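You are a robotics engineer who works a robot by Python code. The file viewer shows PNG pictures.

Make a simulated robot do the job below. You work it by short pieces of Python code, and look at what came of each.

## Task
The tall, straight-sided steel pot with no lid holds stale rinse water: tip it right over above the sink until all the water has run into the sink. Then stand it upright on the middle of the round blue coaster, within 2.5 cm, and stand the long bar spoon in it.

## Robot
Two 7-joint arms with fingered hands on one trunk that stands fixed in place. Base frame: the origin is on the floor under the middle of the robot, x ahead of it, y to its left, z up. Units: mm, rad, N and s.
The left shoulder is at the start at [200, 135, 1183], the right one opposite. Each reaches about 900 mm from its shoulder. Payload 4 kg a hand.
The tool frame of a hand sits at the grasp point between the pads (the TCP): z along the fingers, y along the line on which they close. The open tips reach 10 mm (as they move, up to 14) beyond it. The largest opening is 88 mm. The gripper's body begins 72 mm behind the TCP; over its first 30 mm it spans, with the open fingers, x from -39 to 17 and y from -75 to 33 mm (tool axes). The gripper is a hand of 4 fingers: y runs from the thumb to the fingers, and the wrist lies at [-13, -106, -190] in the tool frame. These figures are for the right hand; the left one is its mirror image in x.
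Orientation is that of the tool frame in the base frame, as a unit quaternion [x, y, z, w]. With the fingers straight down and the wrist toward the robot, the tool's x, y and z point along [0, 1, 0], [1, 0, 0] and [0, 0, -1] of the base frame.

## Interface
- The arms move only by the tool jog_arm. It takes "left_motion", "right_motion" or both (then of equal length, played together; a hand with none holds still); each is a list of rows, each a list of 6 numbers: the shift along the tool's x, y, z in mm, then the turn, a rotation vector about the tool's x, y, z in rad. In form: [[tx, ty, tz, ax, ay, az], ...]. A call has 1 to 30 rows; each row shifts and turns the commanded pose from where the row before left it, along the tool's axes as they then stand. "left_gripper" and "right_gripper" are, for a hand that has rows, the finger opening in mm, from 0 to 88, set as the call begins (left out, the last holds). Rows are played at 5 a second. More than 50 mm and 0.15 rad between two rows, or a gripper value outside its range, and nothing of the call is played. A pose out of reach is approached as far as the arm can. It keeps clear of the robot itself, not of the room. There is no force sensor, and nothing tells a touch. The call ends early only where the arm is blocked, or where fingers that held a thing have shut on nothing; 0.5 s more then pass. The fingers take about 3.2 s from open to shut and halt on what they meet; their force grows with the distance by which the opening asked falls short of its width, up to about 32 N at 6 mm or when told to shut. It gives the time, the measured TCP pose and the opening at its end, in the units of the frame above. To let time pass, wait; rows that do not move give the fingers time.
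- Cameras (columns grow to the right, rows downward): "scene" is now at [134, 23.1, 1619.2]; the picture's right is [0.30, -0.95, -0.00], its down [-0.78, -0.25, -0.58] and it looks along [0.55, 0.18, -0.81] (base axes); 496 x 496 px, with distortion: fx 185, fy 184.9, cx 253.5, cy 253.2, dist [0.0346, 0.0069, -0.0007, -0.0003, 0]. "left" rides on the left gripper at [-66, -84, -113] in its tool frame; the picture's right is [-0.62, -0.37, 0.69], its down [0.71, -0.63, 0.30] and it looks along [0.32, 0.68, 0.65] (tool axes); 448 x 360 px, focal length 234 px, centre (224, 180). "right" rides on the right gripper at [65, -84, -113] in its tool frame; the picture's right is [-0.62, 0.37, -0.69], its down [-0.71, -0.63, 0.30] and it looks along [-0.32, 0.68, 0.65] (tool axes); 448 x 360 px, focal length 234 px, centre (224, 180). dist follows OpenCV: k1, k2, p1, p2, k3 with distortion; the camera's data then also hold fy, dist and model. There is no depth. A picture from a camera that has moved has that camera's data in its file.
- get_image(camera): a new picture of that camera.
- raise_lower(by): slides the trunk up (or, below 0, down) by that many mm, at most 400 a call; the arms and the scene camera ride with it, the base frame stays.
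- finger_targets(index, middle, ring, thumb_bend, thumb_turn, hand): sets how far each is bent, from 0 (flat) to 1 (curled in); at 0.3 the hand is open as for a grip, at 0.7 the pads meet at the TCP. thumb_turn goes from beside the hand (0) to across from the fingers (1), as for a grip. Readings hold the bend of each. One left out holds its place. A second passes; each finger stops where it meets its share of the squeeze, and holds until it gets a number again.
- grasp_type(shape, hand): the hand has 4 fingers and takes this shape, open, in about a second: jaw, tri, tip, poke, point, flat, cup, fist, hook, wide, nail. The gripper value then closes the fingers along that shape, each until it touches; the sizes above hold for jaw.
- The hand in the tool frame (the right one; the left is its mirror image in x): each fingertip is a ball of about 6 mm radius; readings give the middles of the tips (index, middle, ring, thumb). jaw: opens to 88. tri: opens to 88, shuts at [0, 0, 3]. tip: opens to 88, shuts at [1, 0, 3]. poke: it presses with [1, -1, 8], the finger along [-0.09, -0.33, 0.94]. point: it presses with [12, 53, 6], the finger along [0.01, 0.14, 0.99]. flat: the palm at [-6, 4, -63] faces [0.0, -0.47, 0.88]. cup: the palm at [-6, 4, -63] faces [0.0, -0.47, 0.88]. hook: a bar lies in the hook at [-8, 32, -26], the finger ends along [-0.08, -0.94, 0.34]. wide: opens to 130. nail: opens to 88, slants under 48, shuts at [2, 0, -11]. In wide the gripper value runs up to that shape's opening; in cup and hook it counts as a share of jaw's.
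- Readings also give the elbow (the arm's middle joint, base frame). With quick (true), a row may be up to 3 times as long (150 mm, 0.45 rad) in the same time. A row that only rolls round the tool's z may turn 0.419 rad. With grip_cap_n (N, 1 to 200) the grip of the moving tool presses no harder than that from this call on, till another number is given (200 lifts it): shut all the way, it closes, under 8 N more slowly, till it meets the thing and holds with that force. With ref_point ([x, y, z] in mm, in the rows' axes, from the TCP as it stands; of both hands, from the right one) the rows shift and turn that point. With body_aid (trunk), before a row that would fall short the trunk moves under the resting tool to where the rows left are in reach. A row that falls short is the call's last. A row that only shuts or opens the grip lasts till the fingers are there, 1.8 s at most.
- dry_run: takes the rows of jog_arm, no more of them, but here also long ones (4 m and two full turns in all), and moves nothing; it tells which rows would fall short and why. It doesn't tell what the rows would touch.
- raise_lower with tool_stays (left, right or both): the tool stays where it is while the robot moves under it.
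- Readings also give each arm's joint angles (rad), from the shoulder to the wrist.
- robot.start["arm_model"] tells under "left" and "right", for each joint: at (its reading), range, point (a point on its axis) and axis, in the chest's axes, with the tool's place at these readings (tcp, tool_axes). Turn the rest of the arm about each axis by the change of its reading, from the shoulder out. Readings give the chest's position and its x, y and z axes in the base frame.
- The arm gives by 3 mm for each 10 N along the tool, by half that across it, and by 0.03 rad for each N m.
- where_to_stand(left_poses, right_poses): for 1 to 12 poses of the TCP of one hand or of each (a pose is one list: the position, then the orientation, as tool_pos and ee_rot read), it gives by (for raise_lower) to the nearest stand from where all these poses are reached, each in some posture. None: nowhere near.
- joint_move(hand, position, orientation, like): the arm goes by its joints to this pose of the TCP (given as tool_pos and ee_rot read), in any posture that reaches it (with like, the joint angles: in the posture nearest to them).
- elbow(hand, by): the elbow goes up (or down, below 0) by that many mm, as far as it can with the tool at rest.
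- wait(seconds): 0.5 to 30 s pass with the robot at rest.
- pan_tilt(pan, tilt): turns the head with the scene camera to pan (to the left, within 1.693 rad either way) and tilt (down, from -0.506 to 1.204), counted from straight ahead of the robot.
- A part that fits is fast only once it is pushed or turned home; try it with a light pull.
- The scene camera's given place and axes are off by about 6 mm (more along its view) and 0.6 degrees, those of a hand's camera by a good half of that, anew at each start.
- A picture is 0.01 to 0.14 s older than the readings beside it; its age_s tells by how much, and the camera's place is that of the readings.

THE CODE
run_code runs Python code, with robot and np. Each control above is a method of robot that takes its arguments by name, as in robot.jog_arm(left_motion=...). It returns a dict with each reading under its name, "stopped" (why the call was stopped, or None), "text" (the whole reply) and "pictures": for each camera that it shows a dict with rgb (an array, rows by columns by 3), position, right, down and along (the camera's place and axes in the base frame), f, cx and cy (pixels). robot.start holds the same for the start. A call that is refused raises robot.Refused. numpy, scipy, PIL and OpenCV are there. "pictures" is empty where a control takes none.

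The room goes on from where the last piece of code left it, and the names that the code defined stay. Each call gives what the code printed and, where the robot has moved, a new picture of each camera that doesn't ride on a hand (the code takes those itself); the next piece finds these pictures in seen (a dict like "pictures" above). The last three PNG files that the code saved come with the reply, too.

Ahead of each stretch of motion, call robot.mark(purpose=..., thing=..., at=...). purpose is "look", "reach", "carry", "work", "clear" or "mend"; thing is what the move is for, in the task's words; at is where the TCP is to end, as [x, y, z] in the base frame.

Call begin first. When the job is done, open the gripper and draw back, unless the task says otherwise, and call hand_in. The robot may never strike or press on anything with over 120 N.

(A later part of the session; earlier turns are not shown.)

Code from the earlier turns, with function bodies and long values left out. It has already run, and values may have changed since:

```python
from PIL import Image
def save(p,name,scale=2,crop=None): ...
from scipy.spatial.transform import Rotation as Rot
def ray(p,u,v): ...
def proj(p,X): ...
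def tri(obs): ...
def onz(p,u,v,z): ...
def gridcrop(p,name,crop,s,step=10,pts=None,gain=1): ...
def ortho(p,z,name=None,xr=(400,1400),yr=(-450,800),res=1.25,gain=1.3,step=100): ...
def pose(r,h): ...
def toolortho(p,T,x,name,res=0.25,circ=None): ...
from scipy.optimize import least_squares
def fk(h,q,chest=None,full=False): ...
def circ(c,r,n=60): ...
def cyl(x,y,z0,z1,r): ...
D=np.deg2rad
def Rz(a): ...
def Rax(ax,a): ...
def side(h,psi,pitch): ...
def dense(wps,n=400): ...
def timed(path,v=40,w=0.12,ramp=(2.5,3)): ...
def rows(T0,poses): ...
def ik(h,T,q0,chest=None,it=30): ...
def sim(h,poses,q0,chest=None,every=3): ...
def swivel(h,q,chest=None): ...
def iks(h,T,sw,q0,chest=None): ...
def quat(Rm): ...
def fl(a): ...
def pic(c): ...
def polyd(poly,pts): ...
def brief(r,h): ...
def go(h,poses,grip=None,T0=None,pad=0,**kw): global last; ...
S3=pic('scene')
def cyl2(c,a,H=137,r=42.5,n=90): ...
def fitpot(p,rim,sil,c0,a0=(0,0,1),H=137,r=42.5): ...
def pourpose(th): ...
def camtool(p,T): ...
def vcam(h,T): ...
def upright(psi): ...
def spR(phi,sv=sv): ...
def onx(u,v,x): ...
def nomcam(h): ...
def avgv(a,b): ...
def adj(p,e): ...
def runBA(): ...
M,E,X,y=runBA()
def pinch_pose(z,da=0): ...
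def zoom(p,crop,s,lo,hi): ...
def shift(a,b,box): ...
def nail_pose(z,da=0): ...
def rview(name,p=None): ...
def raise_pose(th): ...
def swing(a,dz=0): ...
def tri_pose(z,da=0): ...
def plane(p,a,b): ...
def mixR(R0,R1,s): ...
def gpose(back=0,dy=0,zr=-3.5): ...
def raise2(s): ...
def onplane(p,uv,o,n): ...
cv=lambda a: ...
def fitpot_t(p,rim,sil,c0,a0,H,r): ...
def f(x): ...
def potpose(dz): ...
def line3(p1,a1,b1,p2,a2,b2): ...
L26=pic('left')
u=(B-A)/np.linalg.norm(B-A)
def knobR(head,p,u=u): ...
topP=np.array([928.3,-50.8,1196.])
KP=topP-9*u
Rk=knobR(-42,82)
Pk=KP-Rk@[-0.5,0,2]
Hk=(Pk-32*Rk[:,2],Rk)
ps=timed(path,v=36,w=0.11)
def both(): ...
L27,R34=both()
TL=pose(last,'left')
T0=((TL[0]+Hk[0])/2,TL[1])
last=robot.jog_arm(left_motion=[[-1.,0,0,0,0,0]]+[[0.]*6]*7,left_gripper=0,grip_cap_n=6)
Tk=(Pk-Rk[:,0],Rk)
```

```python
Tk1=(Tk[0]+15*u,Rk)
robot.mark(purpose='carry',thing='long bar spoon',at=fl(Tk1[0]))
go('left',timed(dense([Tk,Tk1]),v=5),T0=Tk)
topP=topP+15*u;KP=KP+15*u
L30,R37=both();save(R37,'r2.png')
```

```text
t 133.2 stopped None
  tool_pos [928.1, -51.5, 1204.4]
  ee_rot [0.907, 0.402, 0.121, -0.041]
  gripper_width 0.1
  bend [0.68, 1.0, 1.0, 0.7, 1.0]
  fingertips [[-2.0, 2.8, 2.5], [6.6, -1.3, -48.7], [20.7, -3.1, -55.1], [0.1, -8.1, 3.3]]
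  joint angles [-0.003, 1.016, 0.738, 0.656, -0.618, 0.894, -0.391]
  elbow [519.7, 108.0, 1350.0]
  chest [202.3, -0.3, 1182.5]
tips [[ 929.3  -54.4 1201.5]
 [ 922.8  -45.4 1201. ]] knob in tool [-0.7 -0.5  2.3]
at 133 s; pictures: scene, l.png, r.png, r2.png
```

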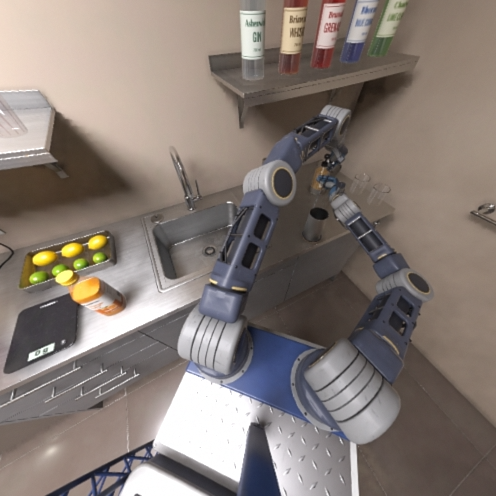

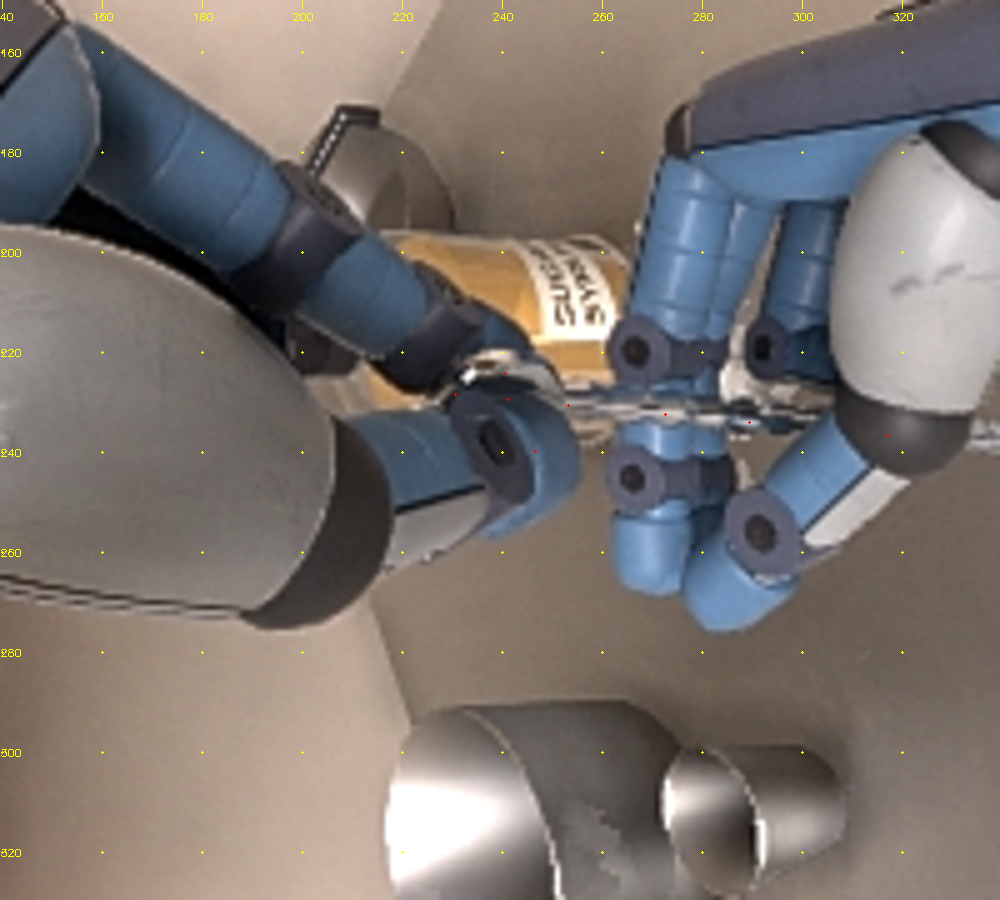

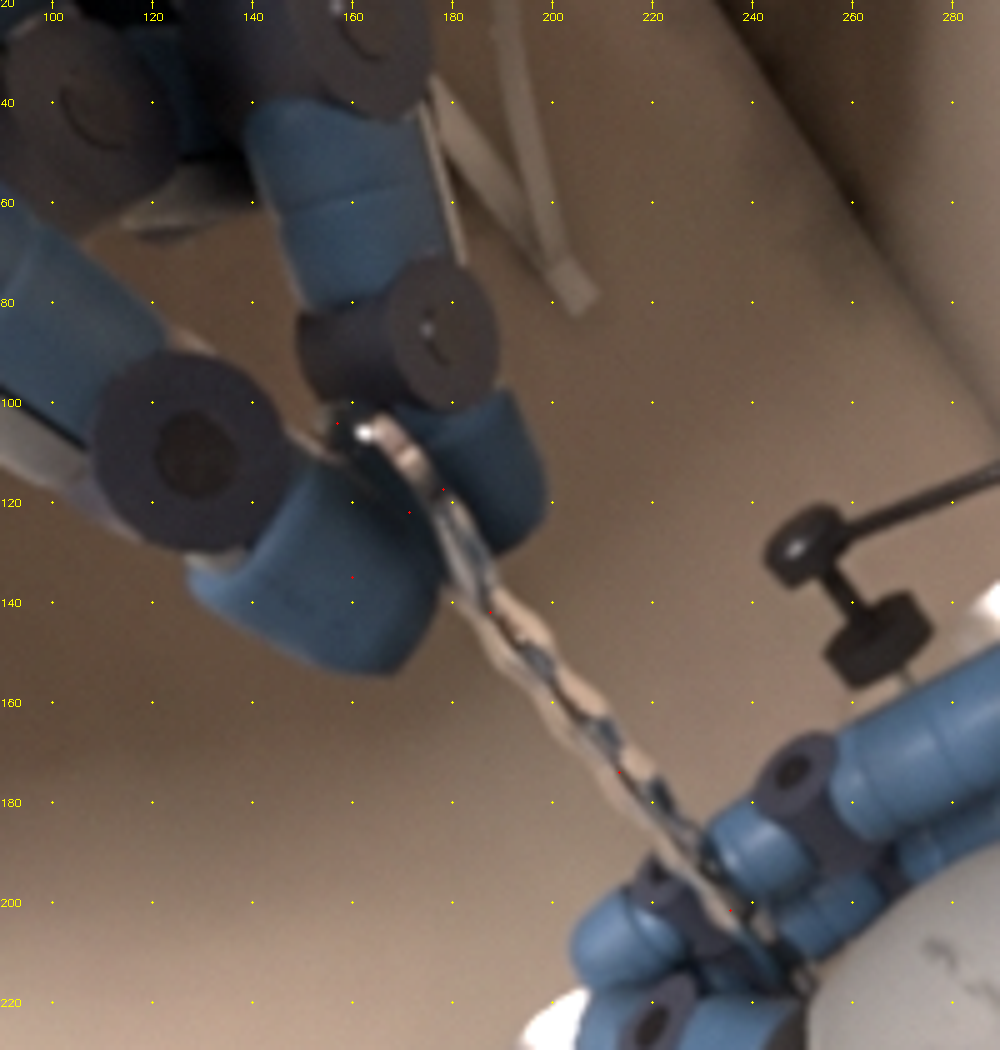

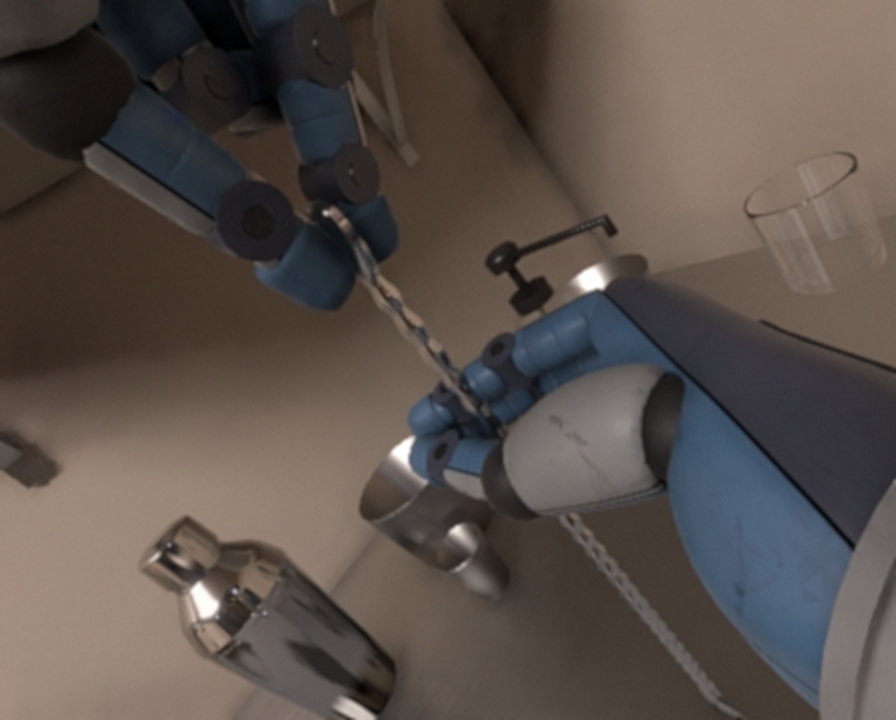

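```python
TR=pose(last,'right');zr=TR[1][:,2]
Tpark=(np.array([850,-255,1165.]),Rz(D(15))@TR[1])
pr=[(TR[0]-zr*d,TR[1]) for d in (1.5,3,4.5,6,8,11)]
pr+=timed(dense([pr[-1],(TR[0]-zr*65+[0,0,3],TR[1]),Tpark]),v=30,ramp=(4,3))
n=len(pr);kn=np.array([-1,-2,2.]);Rv=knobR(-42,82,np.array([0,0,1.]));K0=Tk1[0]+Rk@kn;K1=K0+[-14,10,0]
k=np.clip((np.arange(1,n+1)-8)/(n-8),0,1);k=3*k*k-2*k**3
pl=[(K0+(K1-K0)*x-mixR(Rk,Rv,x)@kn,mixR(Rk,Rv,x)) for x in k]
dr=robot.dry_run(right_motion=rows(TR,pr),left_motion=rows(Tk1,pl));print(n,dr['text'],proj(vcam('right',Tpark),np.array([[821,-58,1054],[821,-58,916]])))
if 'every row' in dr['text']:
    robot.mark(purpose='clear',thing='long bar spoon, handed to the left hand',at=fl(Tpark[0]))
    last=robot.jog_arm(right_motion=rows(TR,pr),left_motion=rows(Tk1,pl),right_gripper=45,left_gripper=0,grip_cap_n=6);brief(last,'left');brief(last,'right');Tk2=pl[-1]
    L31=pic('left');R38=pic('right');S31=pic('scene');pts=np.array([K1-[0,0,x] for x in range(0,281,20)])
    gridcrop(adj(L31,M['left']),'l.png',(140,100,448,360),4,step=20,gain=1.3,pts=pts)
    gridcrop(adj(R38,M['right']),'r.png',(0,0,448,360),3,step=20,gain=1.4,pts=np.vstack([pts,cyl(821,-58,916,1054,42.2)]))
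    gridcrop(adj(S31,M['scene']),'s.png',(260,140,400,270),7,gain=1.5,pts=np.vstack([pts,circ((821,-58,1054),42.2)]))
```

```text
18 every row is in reach
left fingertips at the last pose, as now bent (base frame): [[914.0, -44.0, 1201.0], [912.0, -40.0, 1254.0], [919.0, -29.0, 1262.0], [907.0, -35.0, 1201.0]]
right fingertips at the last pose, as now bent (base frame): [[855.0, -251.0, 1174.0], [853.0, -251.0, 1159.0], [839.0, -304.0, 1146.0], [847.0, -251.0, 1167.0]] [[146.19814442 354.89539416]
 [220.66057652 403.54899299]]
t 137.9 stopped None
  tool_pos [913.1, -40.3, 1204.1]
  ee_rot [0.912, 0.404, 0.066, -0.029]
  gripper_width 0.1
  bend [0.67, 1.0, 1.0, 0.7, 1.0]
  fingertips [[-1.0, 4.3, 3.8], [6.6, -1.3, -48.7], [21.8, -3.2, -54.5], [0.1, -8.1, 3.3]]
  joint angles [0.052, 1.014, 0.791, 0.674, -0.545, 0.956, -0.408]
  elbow [521.5, 123.9, 1354.1]
  chest [202.6, -1.1, 1182.2]
t 137.9 stopped None
  tool_pos [851.1, -253.0, 1166.6]
  ee_rot [0.538, 0.459, 0.537, -0.46]
  gripper_width 43.7
  bend [0.49, 0.49, 0.95, 0.5, 1.0]
  fingertips [[7.9, 28.8, 4.1], [-6.9, 28.7, 4.0], [-21.4, -5.7, -47.6], [0.4, -29.3, 2.9]]
  joint angles [1.077, 1.428, 1.269, 1.272, 0.553, 0.663, -0.401]
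  elbow [401.0, -432.1, 1221.7]
  chest [202.6, -1.1, 1182.2]
at 138 s; pictures: scene, l.png, r.png, s.png
```

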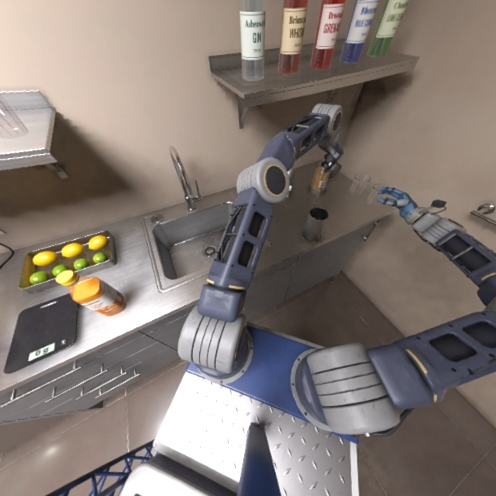

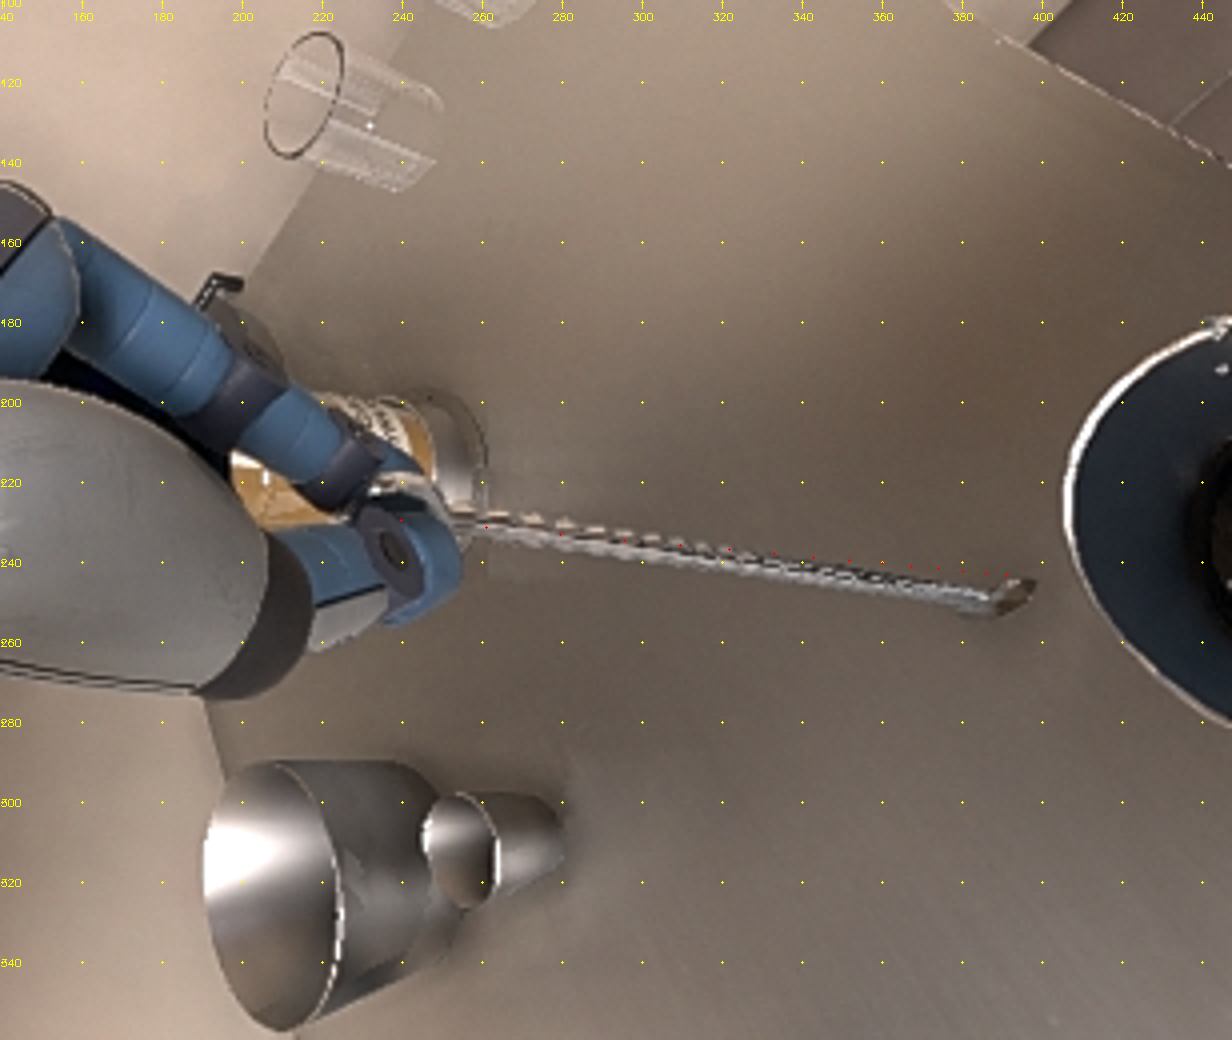

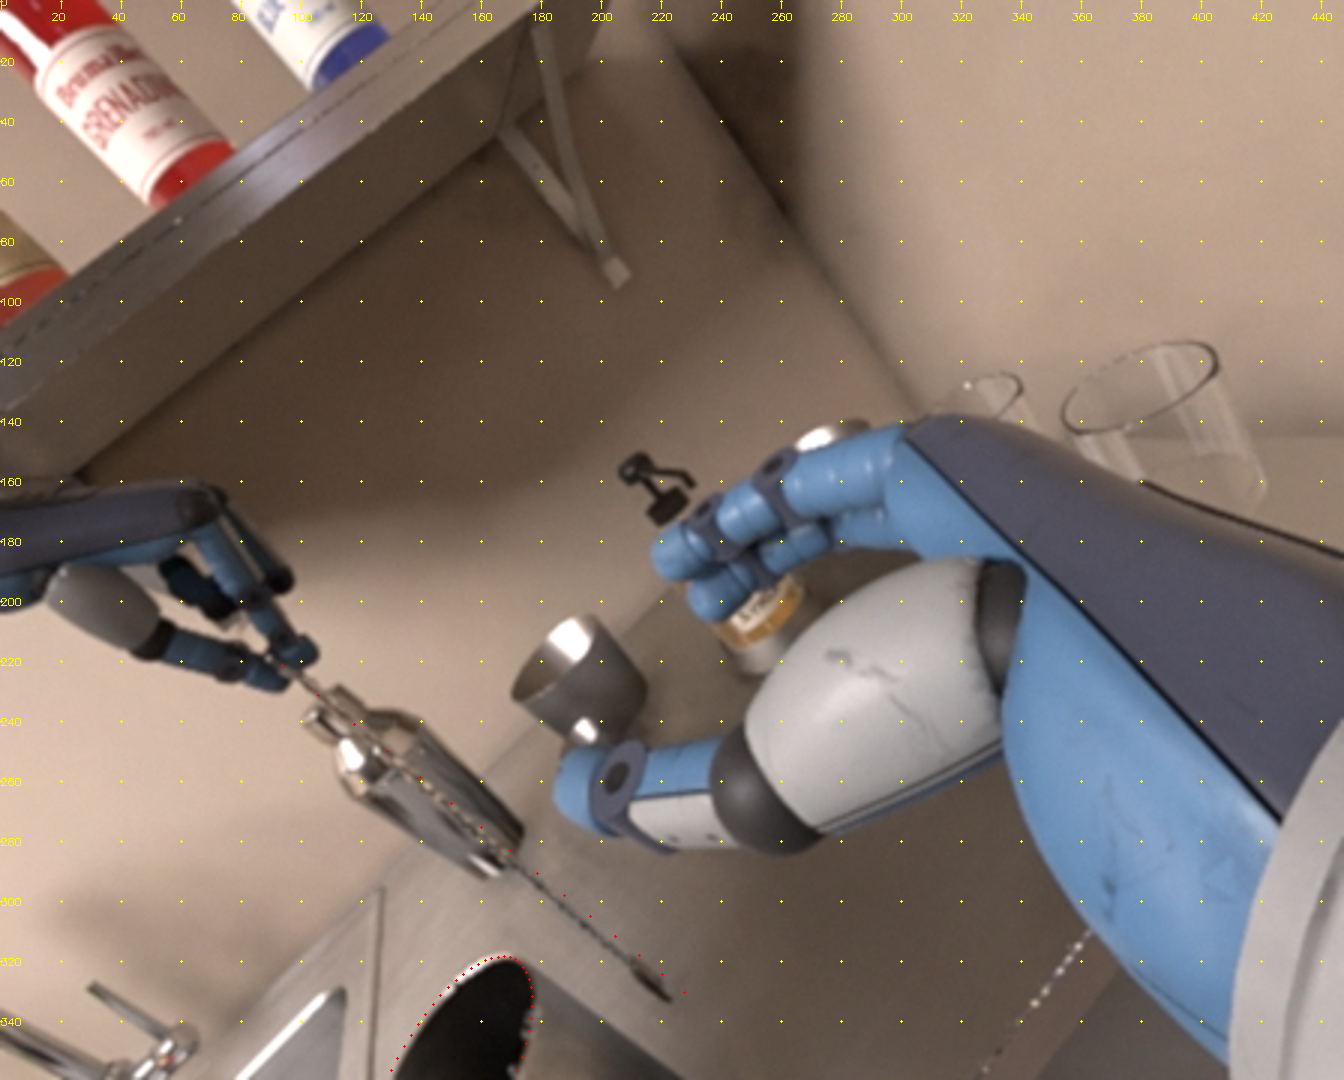

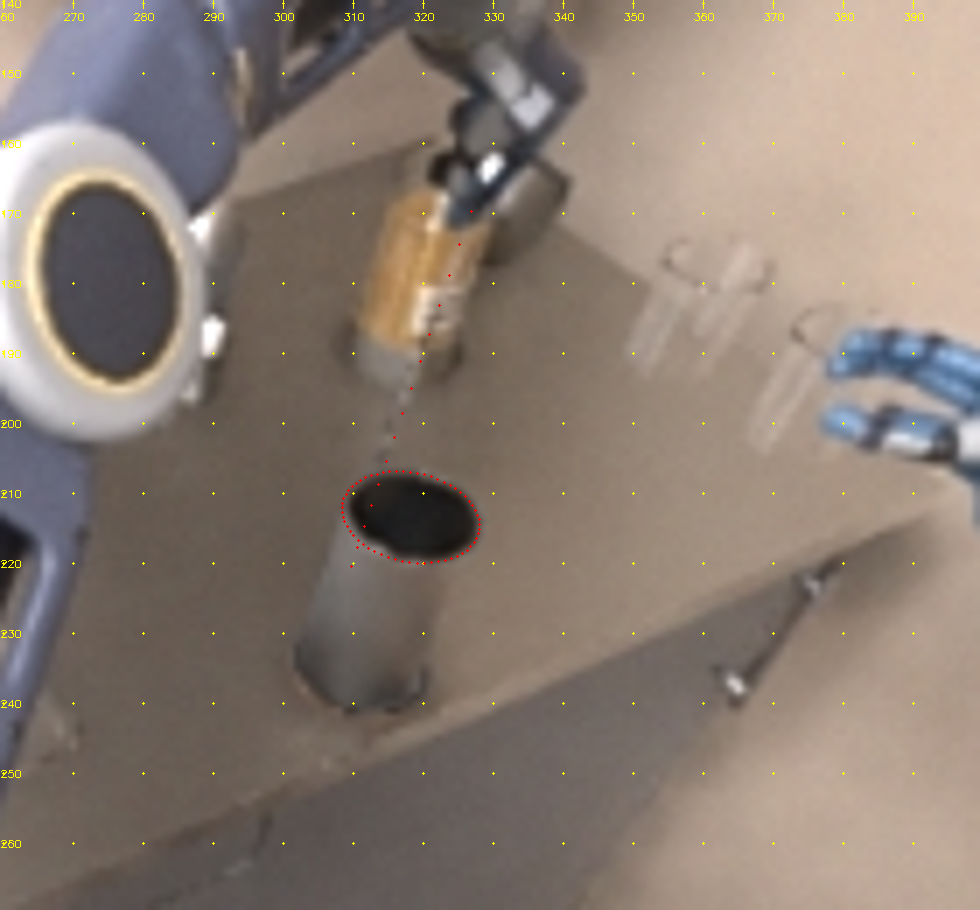

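```python
la=adj(L31,M['left']);pa=adj(R38,M['right'])
tipP,e=tri([(la,395,248.5),(pa,222.5,332.5)]);print(tipP,e)
Tm=pose(last,'left');tip_t=Rv.T@(tipP-(Tm[0]+Tk2[0])/2);print(tip_t,np.linalg.norm(tip_t))
PC=np.array([821.,-58,0]);N=Rv[:,1]
def tp_pose(x,Rn=None):
    Rn=Rv if Rn is None else Rn;return (np.array(x,float)-Rn@tip_t,Rn)
pol=lambda r,a,z: PC+[r*np.cos(D(a)),r*np.sin(D(a)),z]
over=PC+14*N+[0,0,1068]
ps=timed(dense([Tk2,tp_pose(pol(82,48,1000)),tp_pose(pol(72,72,1062)),tp_pose(pol(40,66,1076)),tp_pose(over)]),v=17,ramp=(4,5))
print([(p+Rn@tip_t).round().tolist() for p,Rn in ps])
dr=robot.dry_run(left_motion=rows(Tk2,ps));print(len(ps),dr['text'])
if 'every row' in dr['text']:
    robot.mark(purpose='carry',thing='long bar spoon, into the pot',at=fl(tp_pose(PC+22*N+[0,0,920])[0]))
    go('left',ps,T0=Tk2);Tk3=ps[-1]
    L32=pic('left');R39=pic('right');pts=np.vstack([[over],circ((821,-58,1054),42.2),circ((821,-58,919),39.5)])
    gridcrop(adj(L32,M['left']),'l.png',(200,150,448,330),5,step=20,gain=1.5,pts=pts)
    gridcrop(adj(R39,M['right']),'r.png',(0,160,250,360),4,step=20,gain=1.4,pts=pts)
```

```text
[905.9 -35.1 926.6] [0.1, 0.1]
[-39.03770965  -9.38635157 274.51762746] 277.4382348487034
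[[905.0, -35.0, 928.0], [904.0, -31.0, 933.0], [901.0, -25.0, 941.0], [896.0, -17.0, 953.0], [891.0, -9.0, 966.0], [885.0, -3.0, 981.0], [878.0, 2.0, 995.0], [871.0, 5.0, 1010.0], [863.0, 7.0, 1025.0], [855.0, 9.0, 1040.0], [847.0, 10.0, 1055.0], [841.0, 5.0, 1068.0], [839.0, -10.0, 1074.0], [836.0, -27.0, 1076.0], [834.0, -42.0, 1075.0], [833.0, -53.0, 1073.0], [832.0, -61.0, 1071.0], [832.0, -66.0, 1069.0], [831.0, -67.0, 1068.0]]
19 every row is in reach
left fingertips at the last pose, as now bent (base frame): [[841.0, -76.0, 1341.0], [837.0, -71.0, 1395.0], [845.0, -60.0, 1403.0], [833.0, -67.0, 1342.0]]
t 142.0 stopped None
  tool_pos [838.9, -73.6, 1345.5]
  ee_rot [0.912, 0.405, 0.063, -0.03]
  gripper_width 0.1
  bend [0.66, 1.0, 1.0, 0.7, 1.0]
  fingertips [[-1.3, 4.6, 3.7], [6.6, -1.3, -48.7], [21.8, -3.2, -54.5], [0.0, -7.2, 3.3]]
  joint angles [0.0, 0.791, 0.833, 0.642, -0.531, 1.196, -0.305]
  elbow [475.2, 106.4, 1418.4]
  chest [202.0, -1.4, 1183.6]
at 142 s; pictures: scene, l.png, r.png
```

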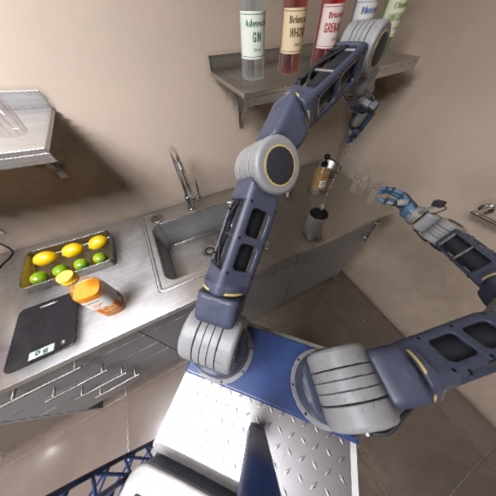

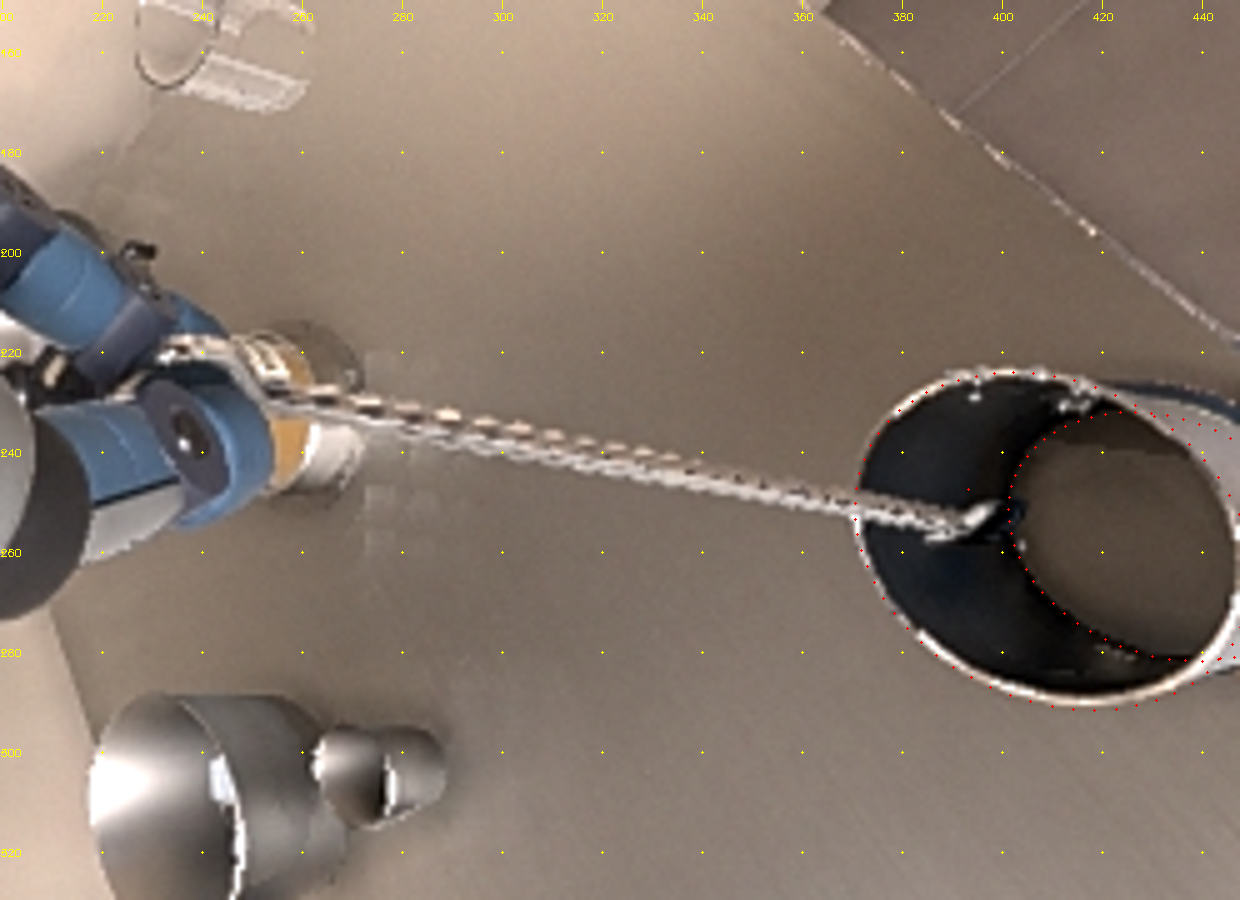

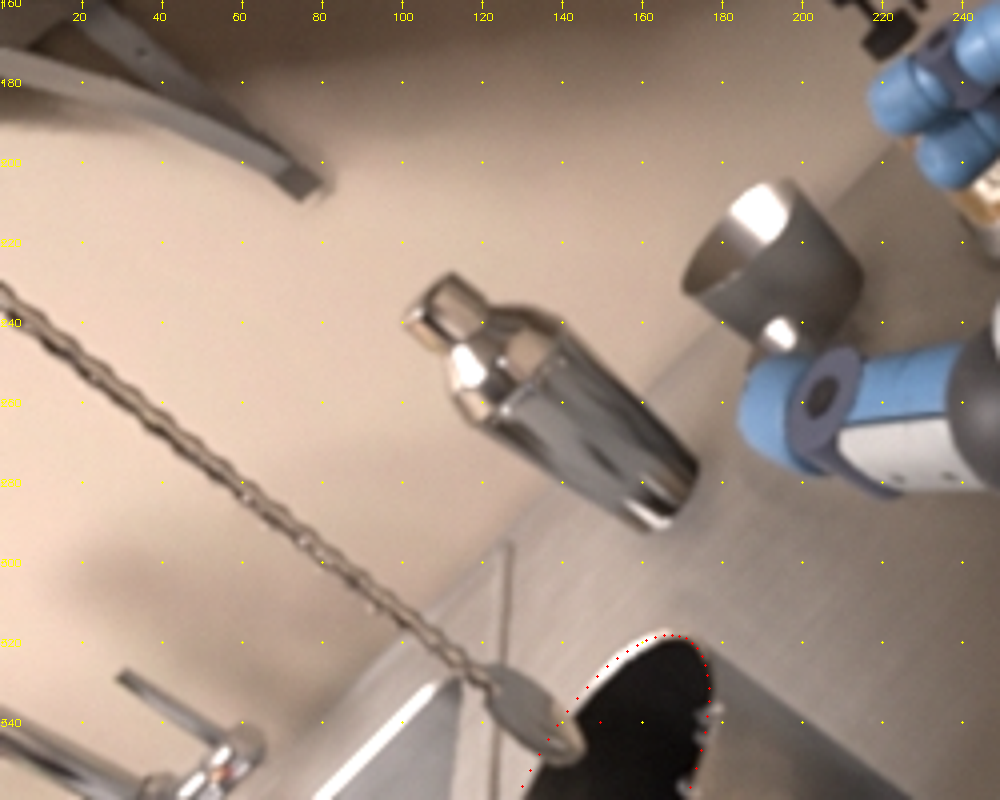

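```python
la=adj(L32,M['left']);pa=adj(R39,M['right'])
tipP,e=tri([(la,395,252),(pa,143.5,348.5)]);print(tipP,e)
tip_t=Rv.T@(tipP-Tk3[0]);print(tip_t)
PC=np.array([821.5,-58.5,0])
foot=PC+24*N+[0,0,919.5]
Tb=tp_pose(foot)
d0=(Tb[0]+Rv@kn)-foot;d0/=np.linalg.norm(d0)
ang=np.arctan2(24+39.5-3.5,1054-919);d1=-N*np.sin(ang)+np.array([0,0,np.cos(ang)])
rv=np.cross(d0,d1);rv=rv/np.linalg.norm(rv)*np.arccos(d0@d1);print(np.rad2deg(np.linalg.norm(rv)))
p1=timed(dense([Tk3,tp_pose(PC+14*N+[0,0,1010]),Tb]),v=18,ramp=(3,6))
p2=timed([tp_pose(foot-[0,0,1.5*min(1,3*s)],Rot.from_rotvec(rv*s).as_matrix()@Rv) for s in np.linspace(0,1,100)],v=14,ramp=(3,5))
dr=robot.dry_run(left_motion=rows(Tk3,p1+p2)[:30]);print(len(p1),len(p2),dr['text'])
if 'every row' in dr['text']:
    robot.mark(purpose='carry',thing='long bar spoon, stood in the pot',at=fl(p2[-1][0]))
    go('left',p1+p2,T0=Tk3);Tk4=p2[-1]
    L33=pic('left');R40=pic('right');S33=pic('scene');pts=np.vstack([[foot+d1*x for x in range(0,290,20)],circ((821,-58,1054),42.2)])
    gridcrop(adj(L33,M['left']),'l.png',(200,130,448,330),5,step=20,gain=1.5,pts=pts)
    save(R40,'r.png')
    gridcrop(S33,'s.png',(260,140,400,270),7,gain=1.5)
```

```text
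[ 826.3  -61.7 1068.1] [3.1, 3.1]
[-38.23478996 -16.97190075 274.5294877 ]
27.078935485735958
13 14 every row is in reach
left fingertips at the last pose, as now bent (base frame): [[762.0, -3.0, 1172.0], [740.0, 18.0, 1216.0], [746.0, 32.0, 1223.0], [754.0, 5.0, 1167.0]]
t 147.8 stopped None
  tool_pos [756.5, 1.8, 1174.0]
  ee_rot [0.881, 0.408, 0.154, 0.185]
  gripper_width 0.1
  bend [0.67, 1.0, 1.0, 0.7, 1.0]
  fingertips [[-1.5, 4.3, 3.9], [6.6, -1.3, -48.7], [21.8, -3.2, -54.5], [-0.5, -6.7, 1.9]]
  joint angles [0.71, 0.579, 0.99, 2.011, -0.588, -0.232, -0.173]
  elbow [382.6, 252.1, 1473.4]
  chest [201.3, 0.6, 1183.2]
at 148 s; pictures: scene, l.png, r.png, s.png
```

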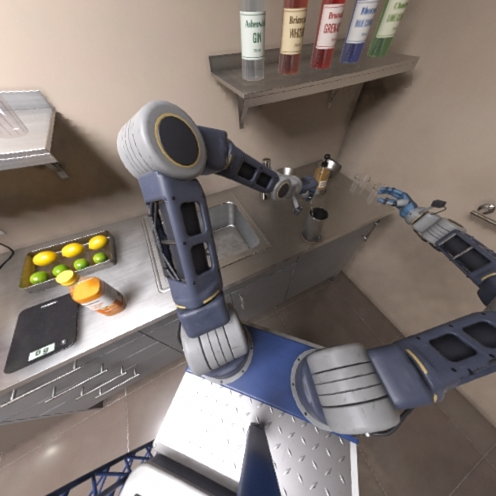

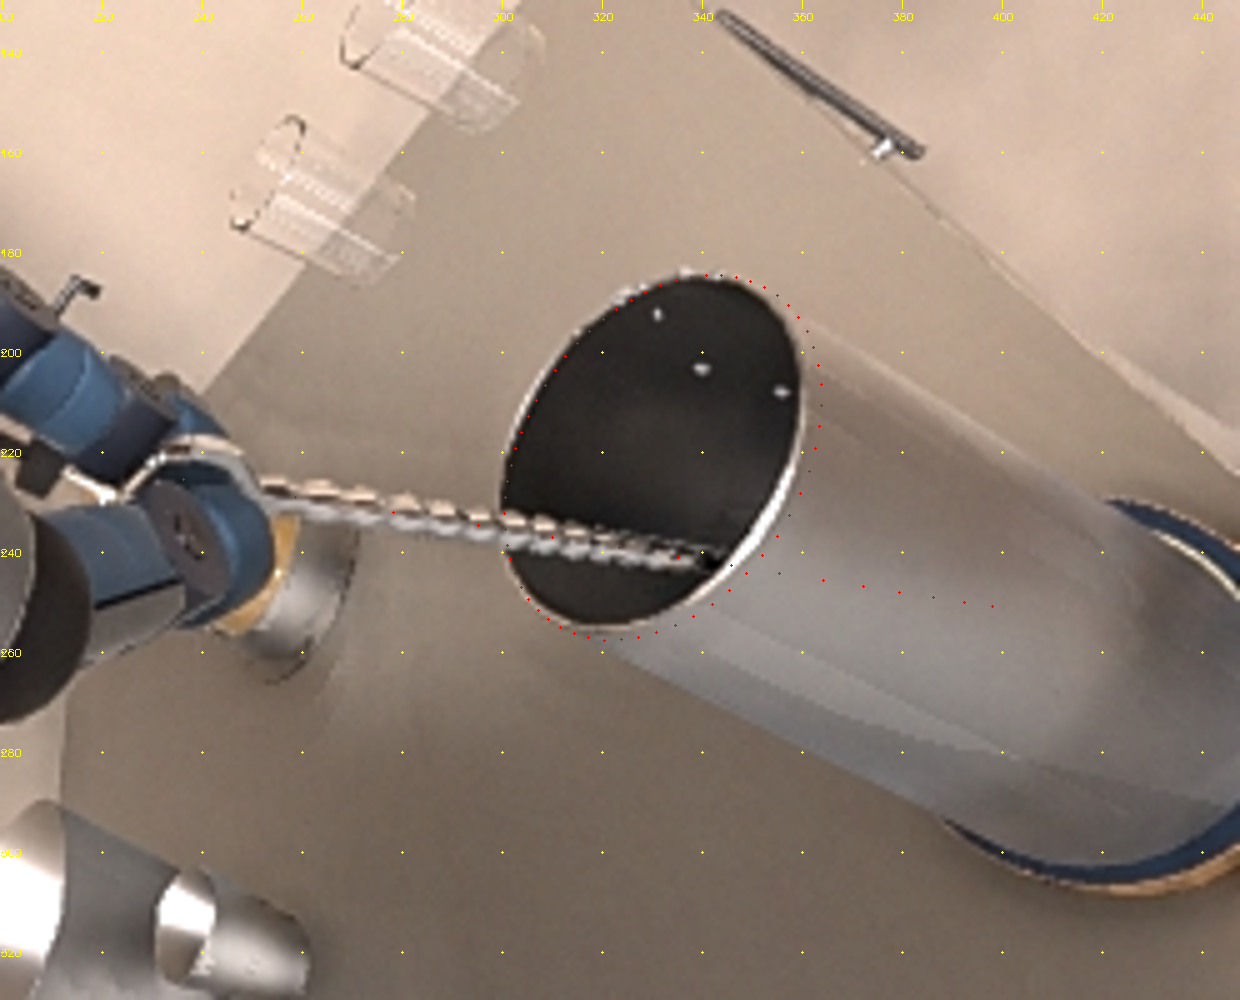

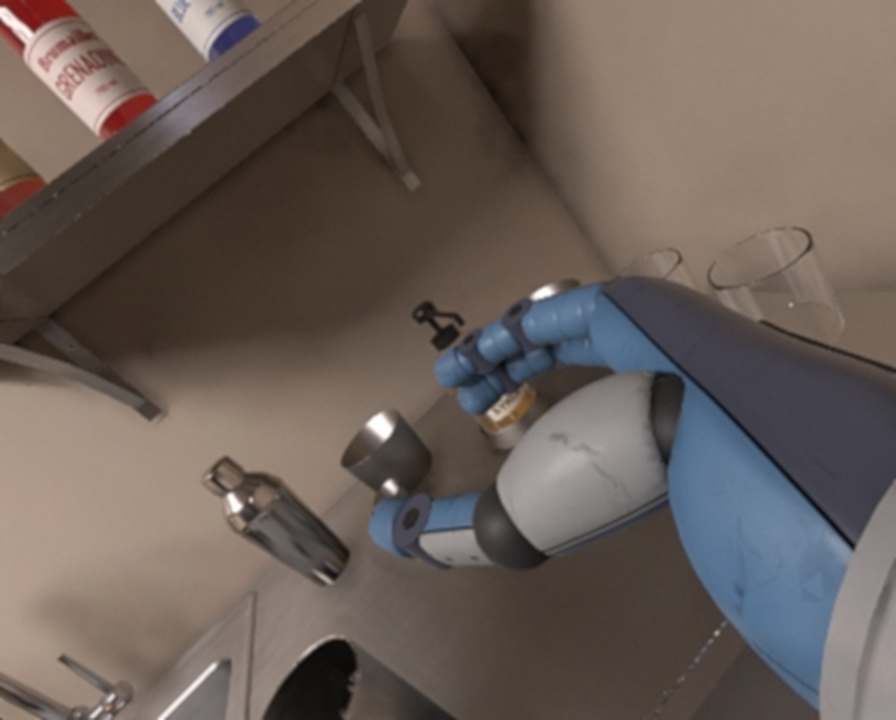

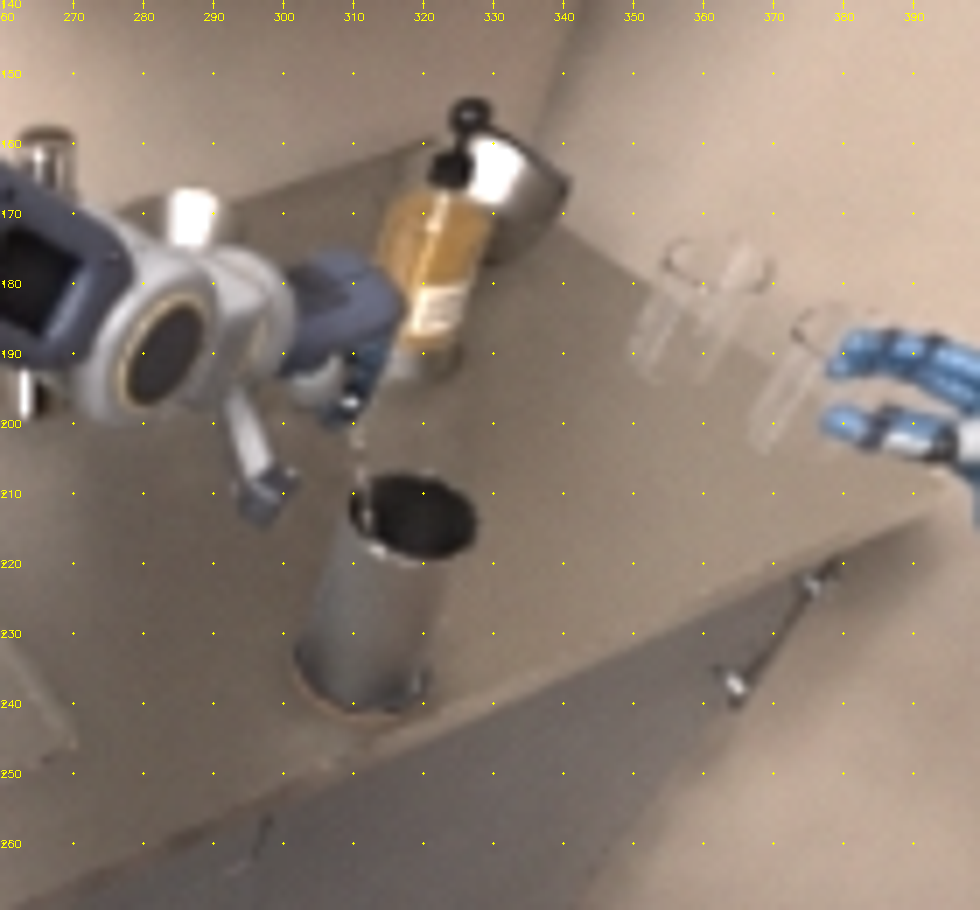

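```python
Te=(Tk4[0]-115*Tk4[1][:,2]-25*N,Tk4[1])
robot.mark(purpose='clear',thing='long bar spoon',at=fl(Te[0]))
ps=[Tk4]*4+timed(dense([Tk4,(Tk4[0]-35*Tk4[1][:,2],Tk4[1]),Te]),v=24,ramp=(4,3))
dr=robot.dry_run(left_motion=rows(Tk4,ps));print(dr['text'])
go('left',ps,T0=Tk4,grip=50)
L34=pic('left');S34=pic('scene')
gridcrop(L34,'l.png',(200,130,448,330),5,step=20,gain=1.5)
Image.fromarray(np.hstack([S3['rgb'][130:310,130:400],S34['rgb'][130:310,130:400]])).resize((1890,630),Image.LANCZOS).save('s.png')
gridcrop(S31,'s2.png',(130,170,290,310),7,step=20,gain=1.3)
```

```text
every row is in reach
left fingertips at the last pose, as now bent (base frame): [[694.0, 37.0, 1273.0], [672.0, 58.0, 1318.0], [678.0, 71.0, 1325.0], [686.0, 45.0, 1270.0]]
t 151.9 stopped None
  tool_pos [689.6, 41.0, 1275.4]
  ee_rot [0.881, 0.409, 0.154, 0.184]
  gripper_width 48.6
  bend [0.47, 0.93, 0.95, 0.5, 1.0]
  fingertips [[0.4, 31.5, 4.2], [7.5, -2.6, -39.8], [21.2, -6.3, -46.6], [0.0, -31.1, 2.0]]
  joint angles [1.33, 0.572, 1.669, 2.093, -0.665, 0.068, -0.089]
  elbow [283.5, 316.7, 1489.6]
  chest [201.2, 0.7, 1183.3]
at 152 s; pictures: scene, l.png, s.png, s2.png
```

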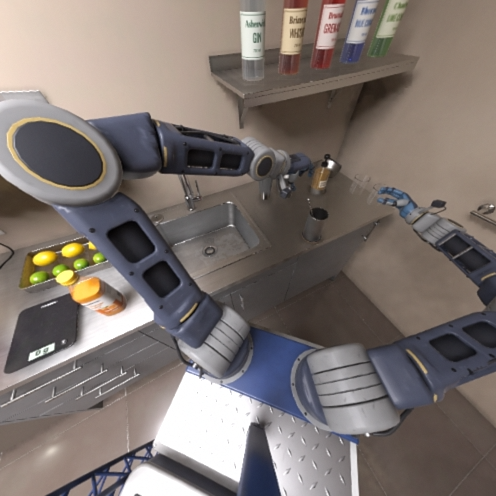

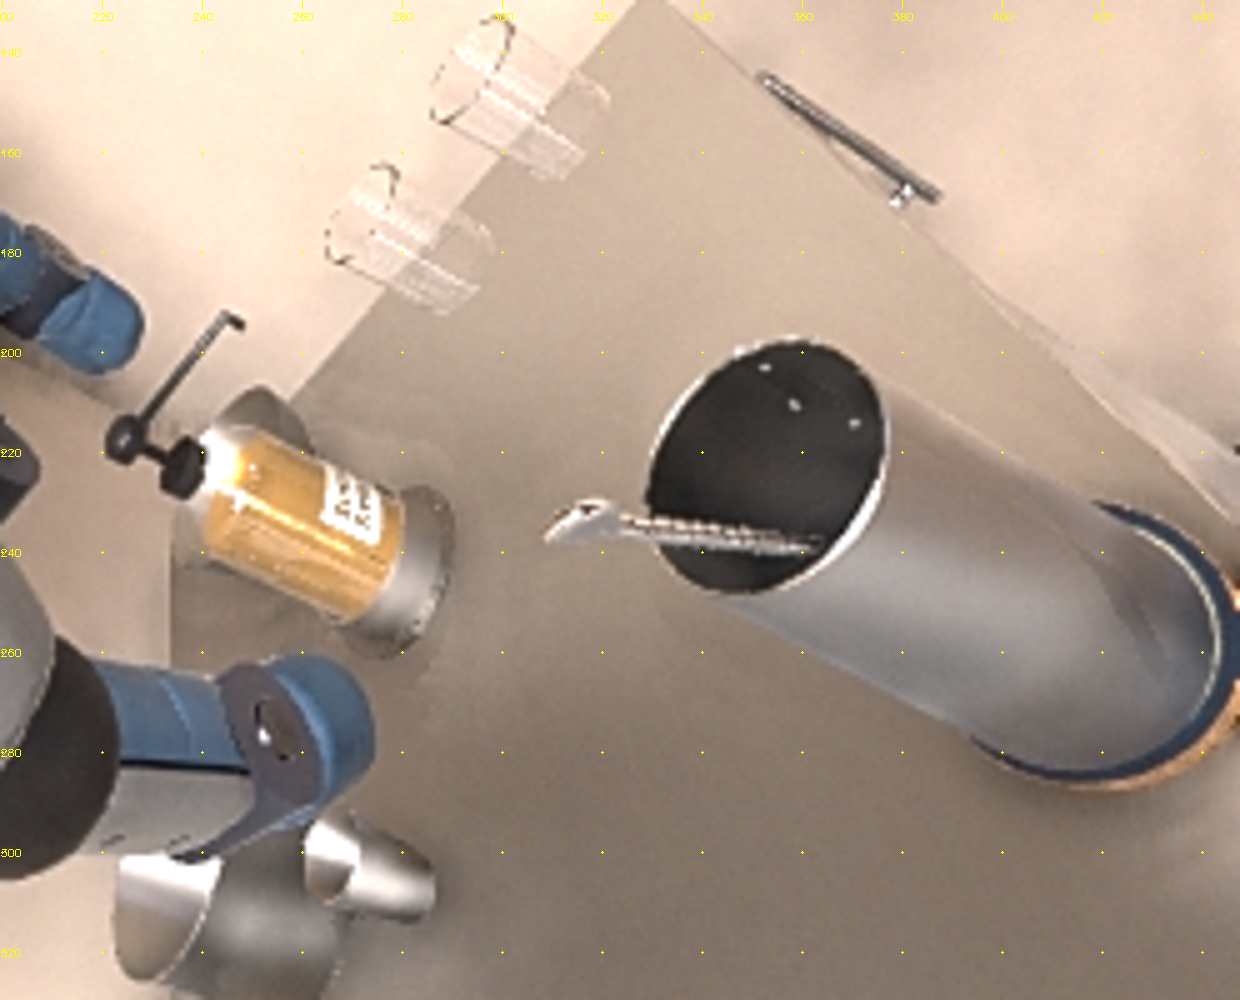

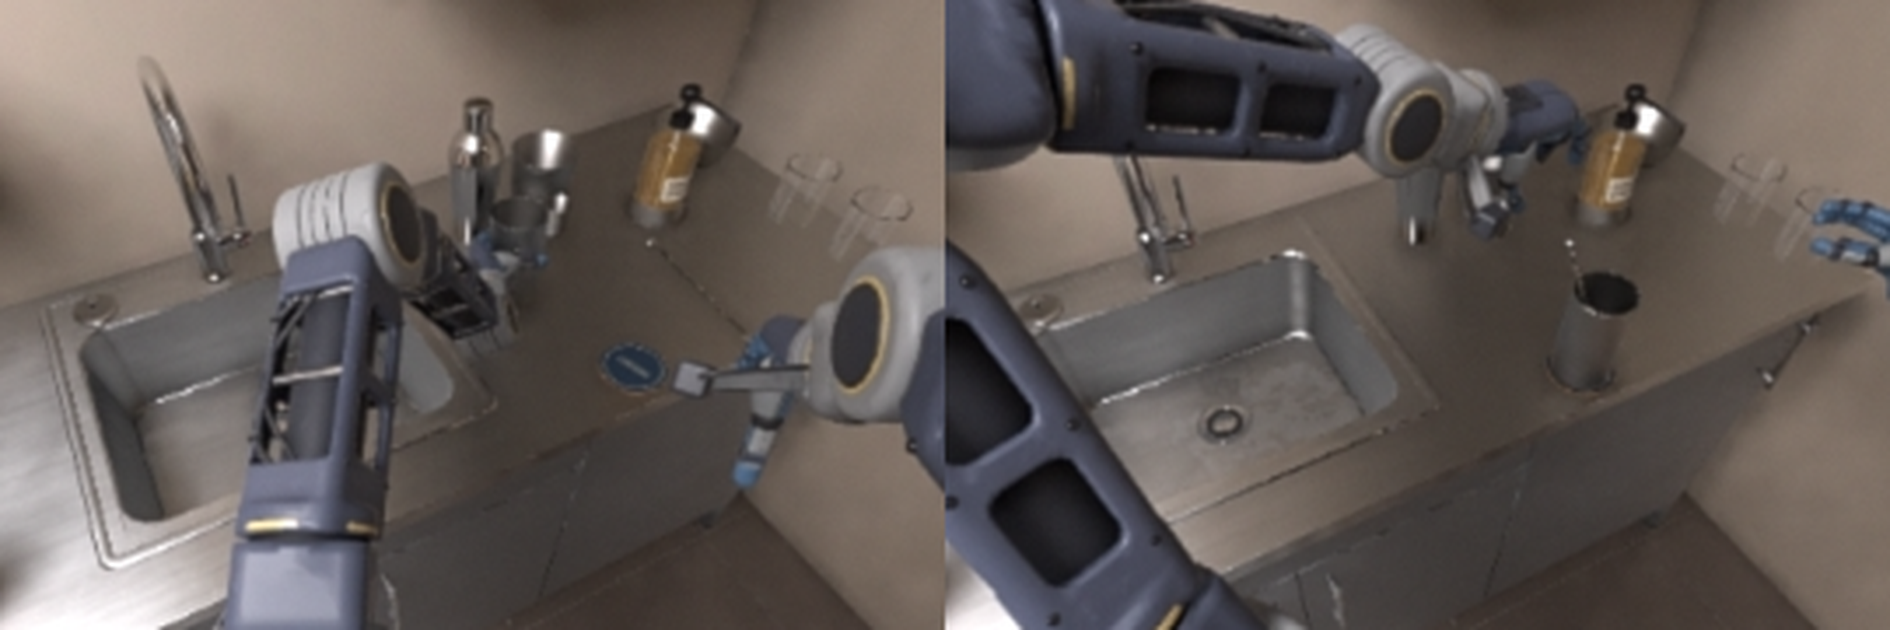

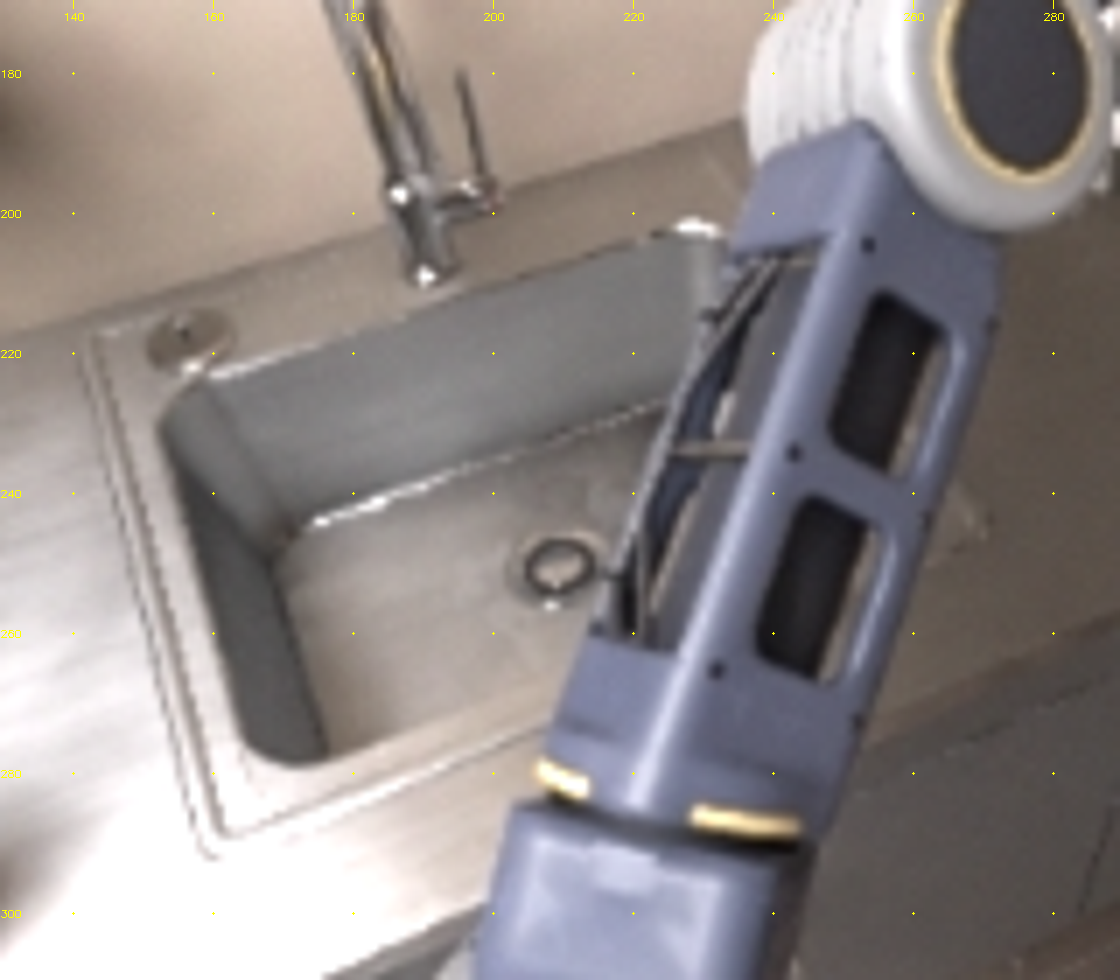

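```python
L35=pic('left');la=adj(L35,M['left']);print('spoon moved',shift(L34,L35,(305,225,345,242)))
cv5=lambda a:np.array(a)/5-.5+[200,130]
rim=cv5([(644,500),(662,425),(720,360),(795,335),(860,363),(889,430),(870,510),(815,568),(745,595),(675,570)])
cst=cv5([(1098,503),(1150,507),(1200,545),(1232,595),(1228,690),(1180,748),(1130,773),(1080,781),(1025,771),(975,741)])
s1=least_squares(lambda x:polyd(proj(la,circ((x[0],x[1],1054),x[2],120)),rim),[821,-58,42])
s2=least_squares(lambda x:polyd(proj(la,circ((x[0],x[1],916),x[2],120)),cst),[819,-59,46])
print(s1.x,s2.x,'offset',np.linalg.norm(s1.x[:2]-s2.x[:2]))
print('knob',tri([(la,315,234),(adj(S34,M['scene']),308,199)]))
```

```text
spoon moved (array([0., 0.]), 1.0)
[823.55083082 -62.49296678  42.13245828] [822.33082939 -64.27084492  47.16208722] offset 2.156212920947636
knob (array([ 743.3,    4. , 1173.6]), [0.3, 0.3])
at 152 s; pictures: none, as the robot has not moved
```

Request:
hand_in()

```text
Handed in.
```

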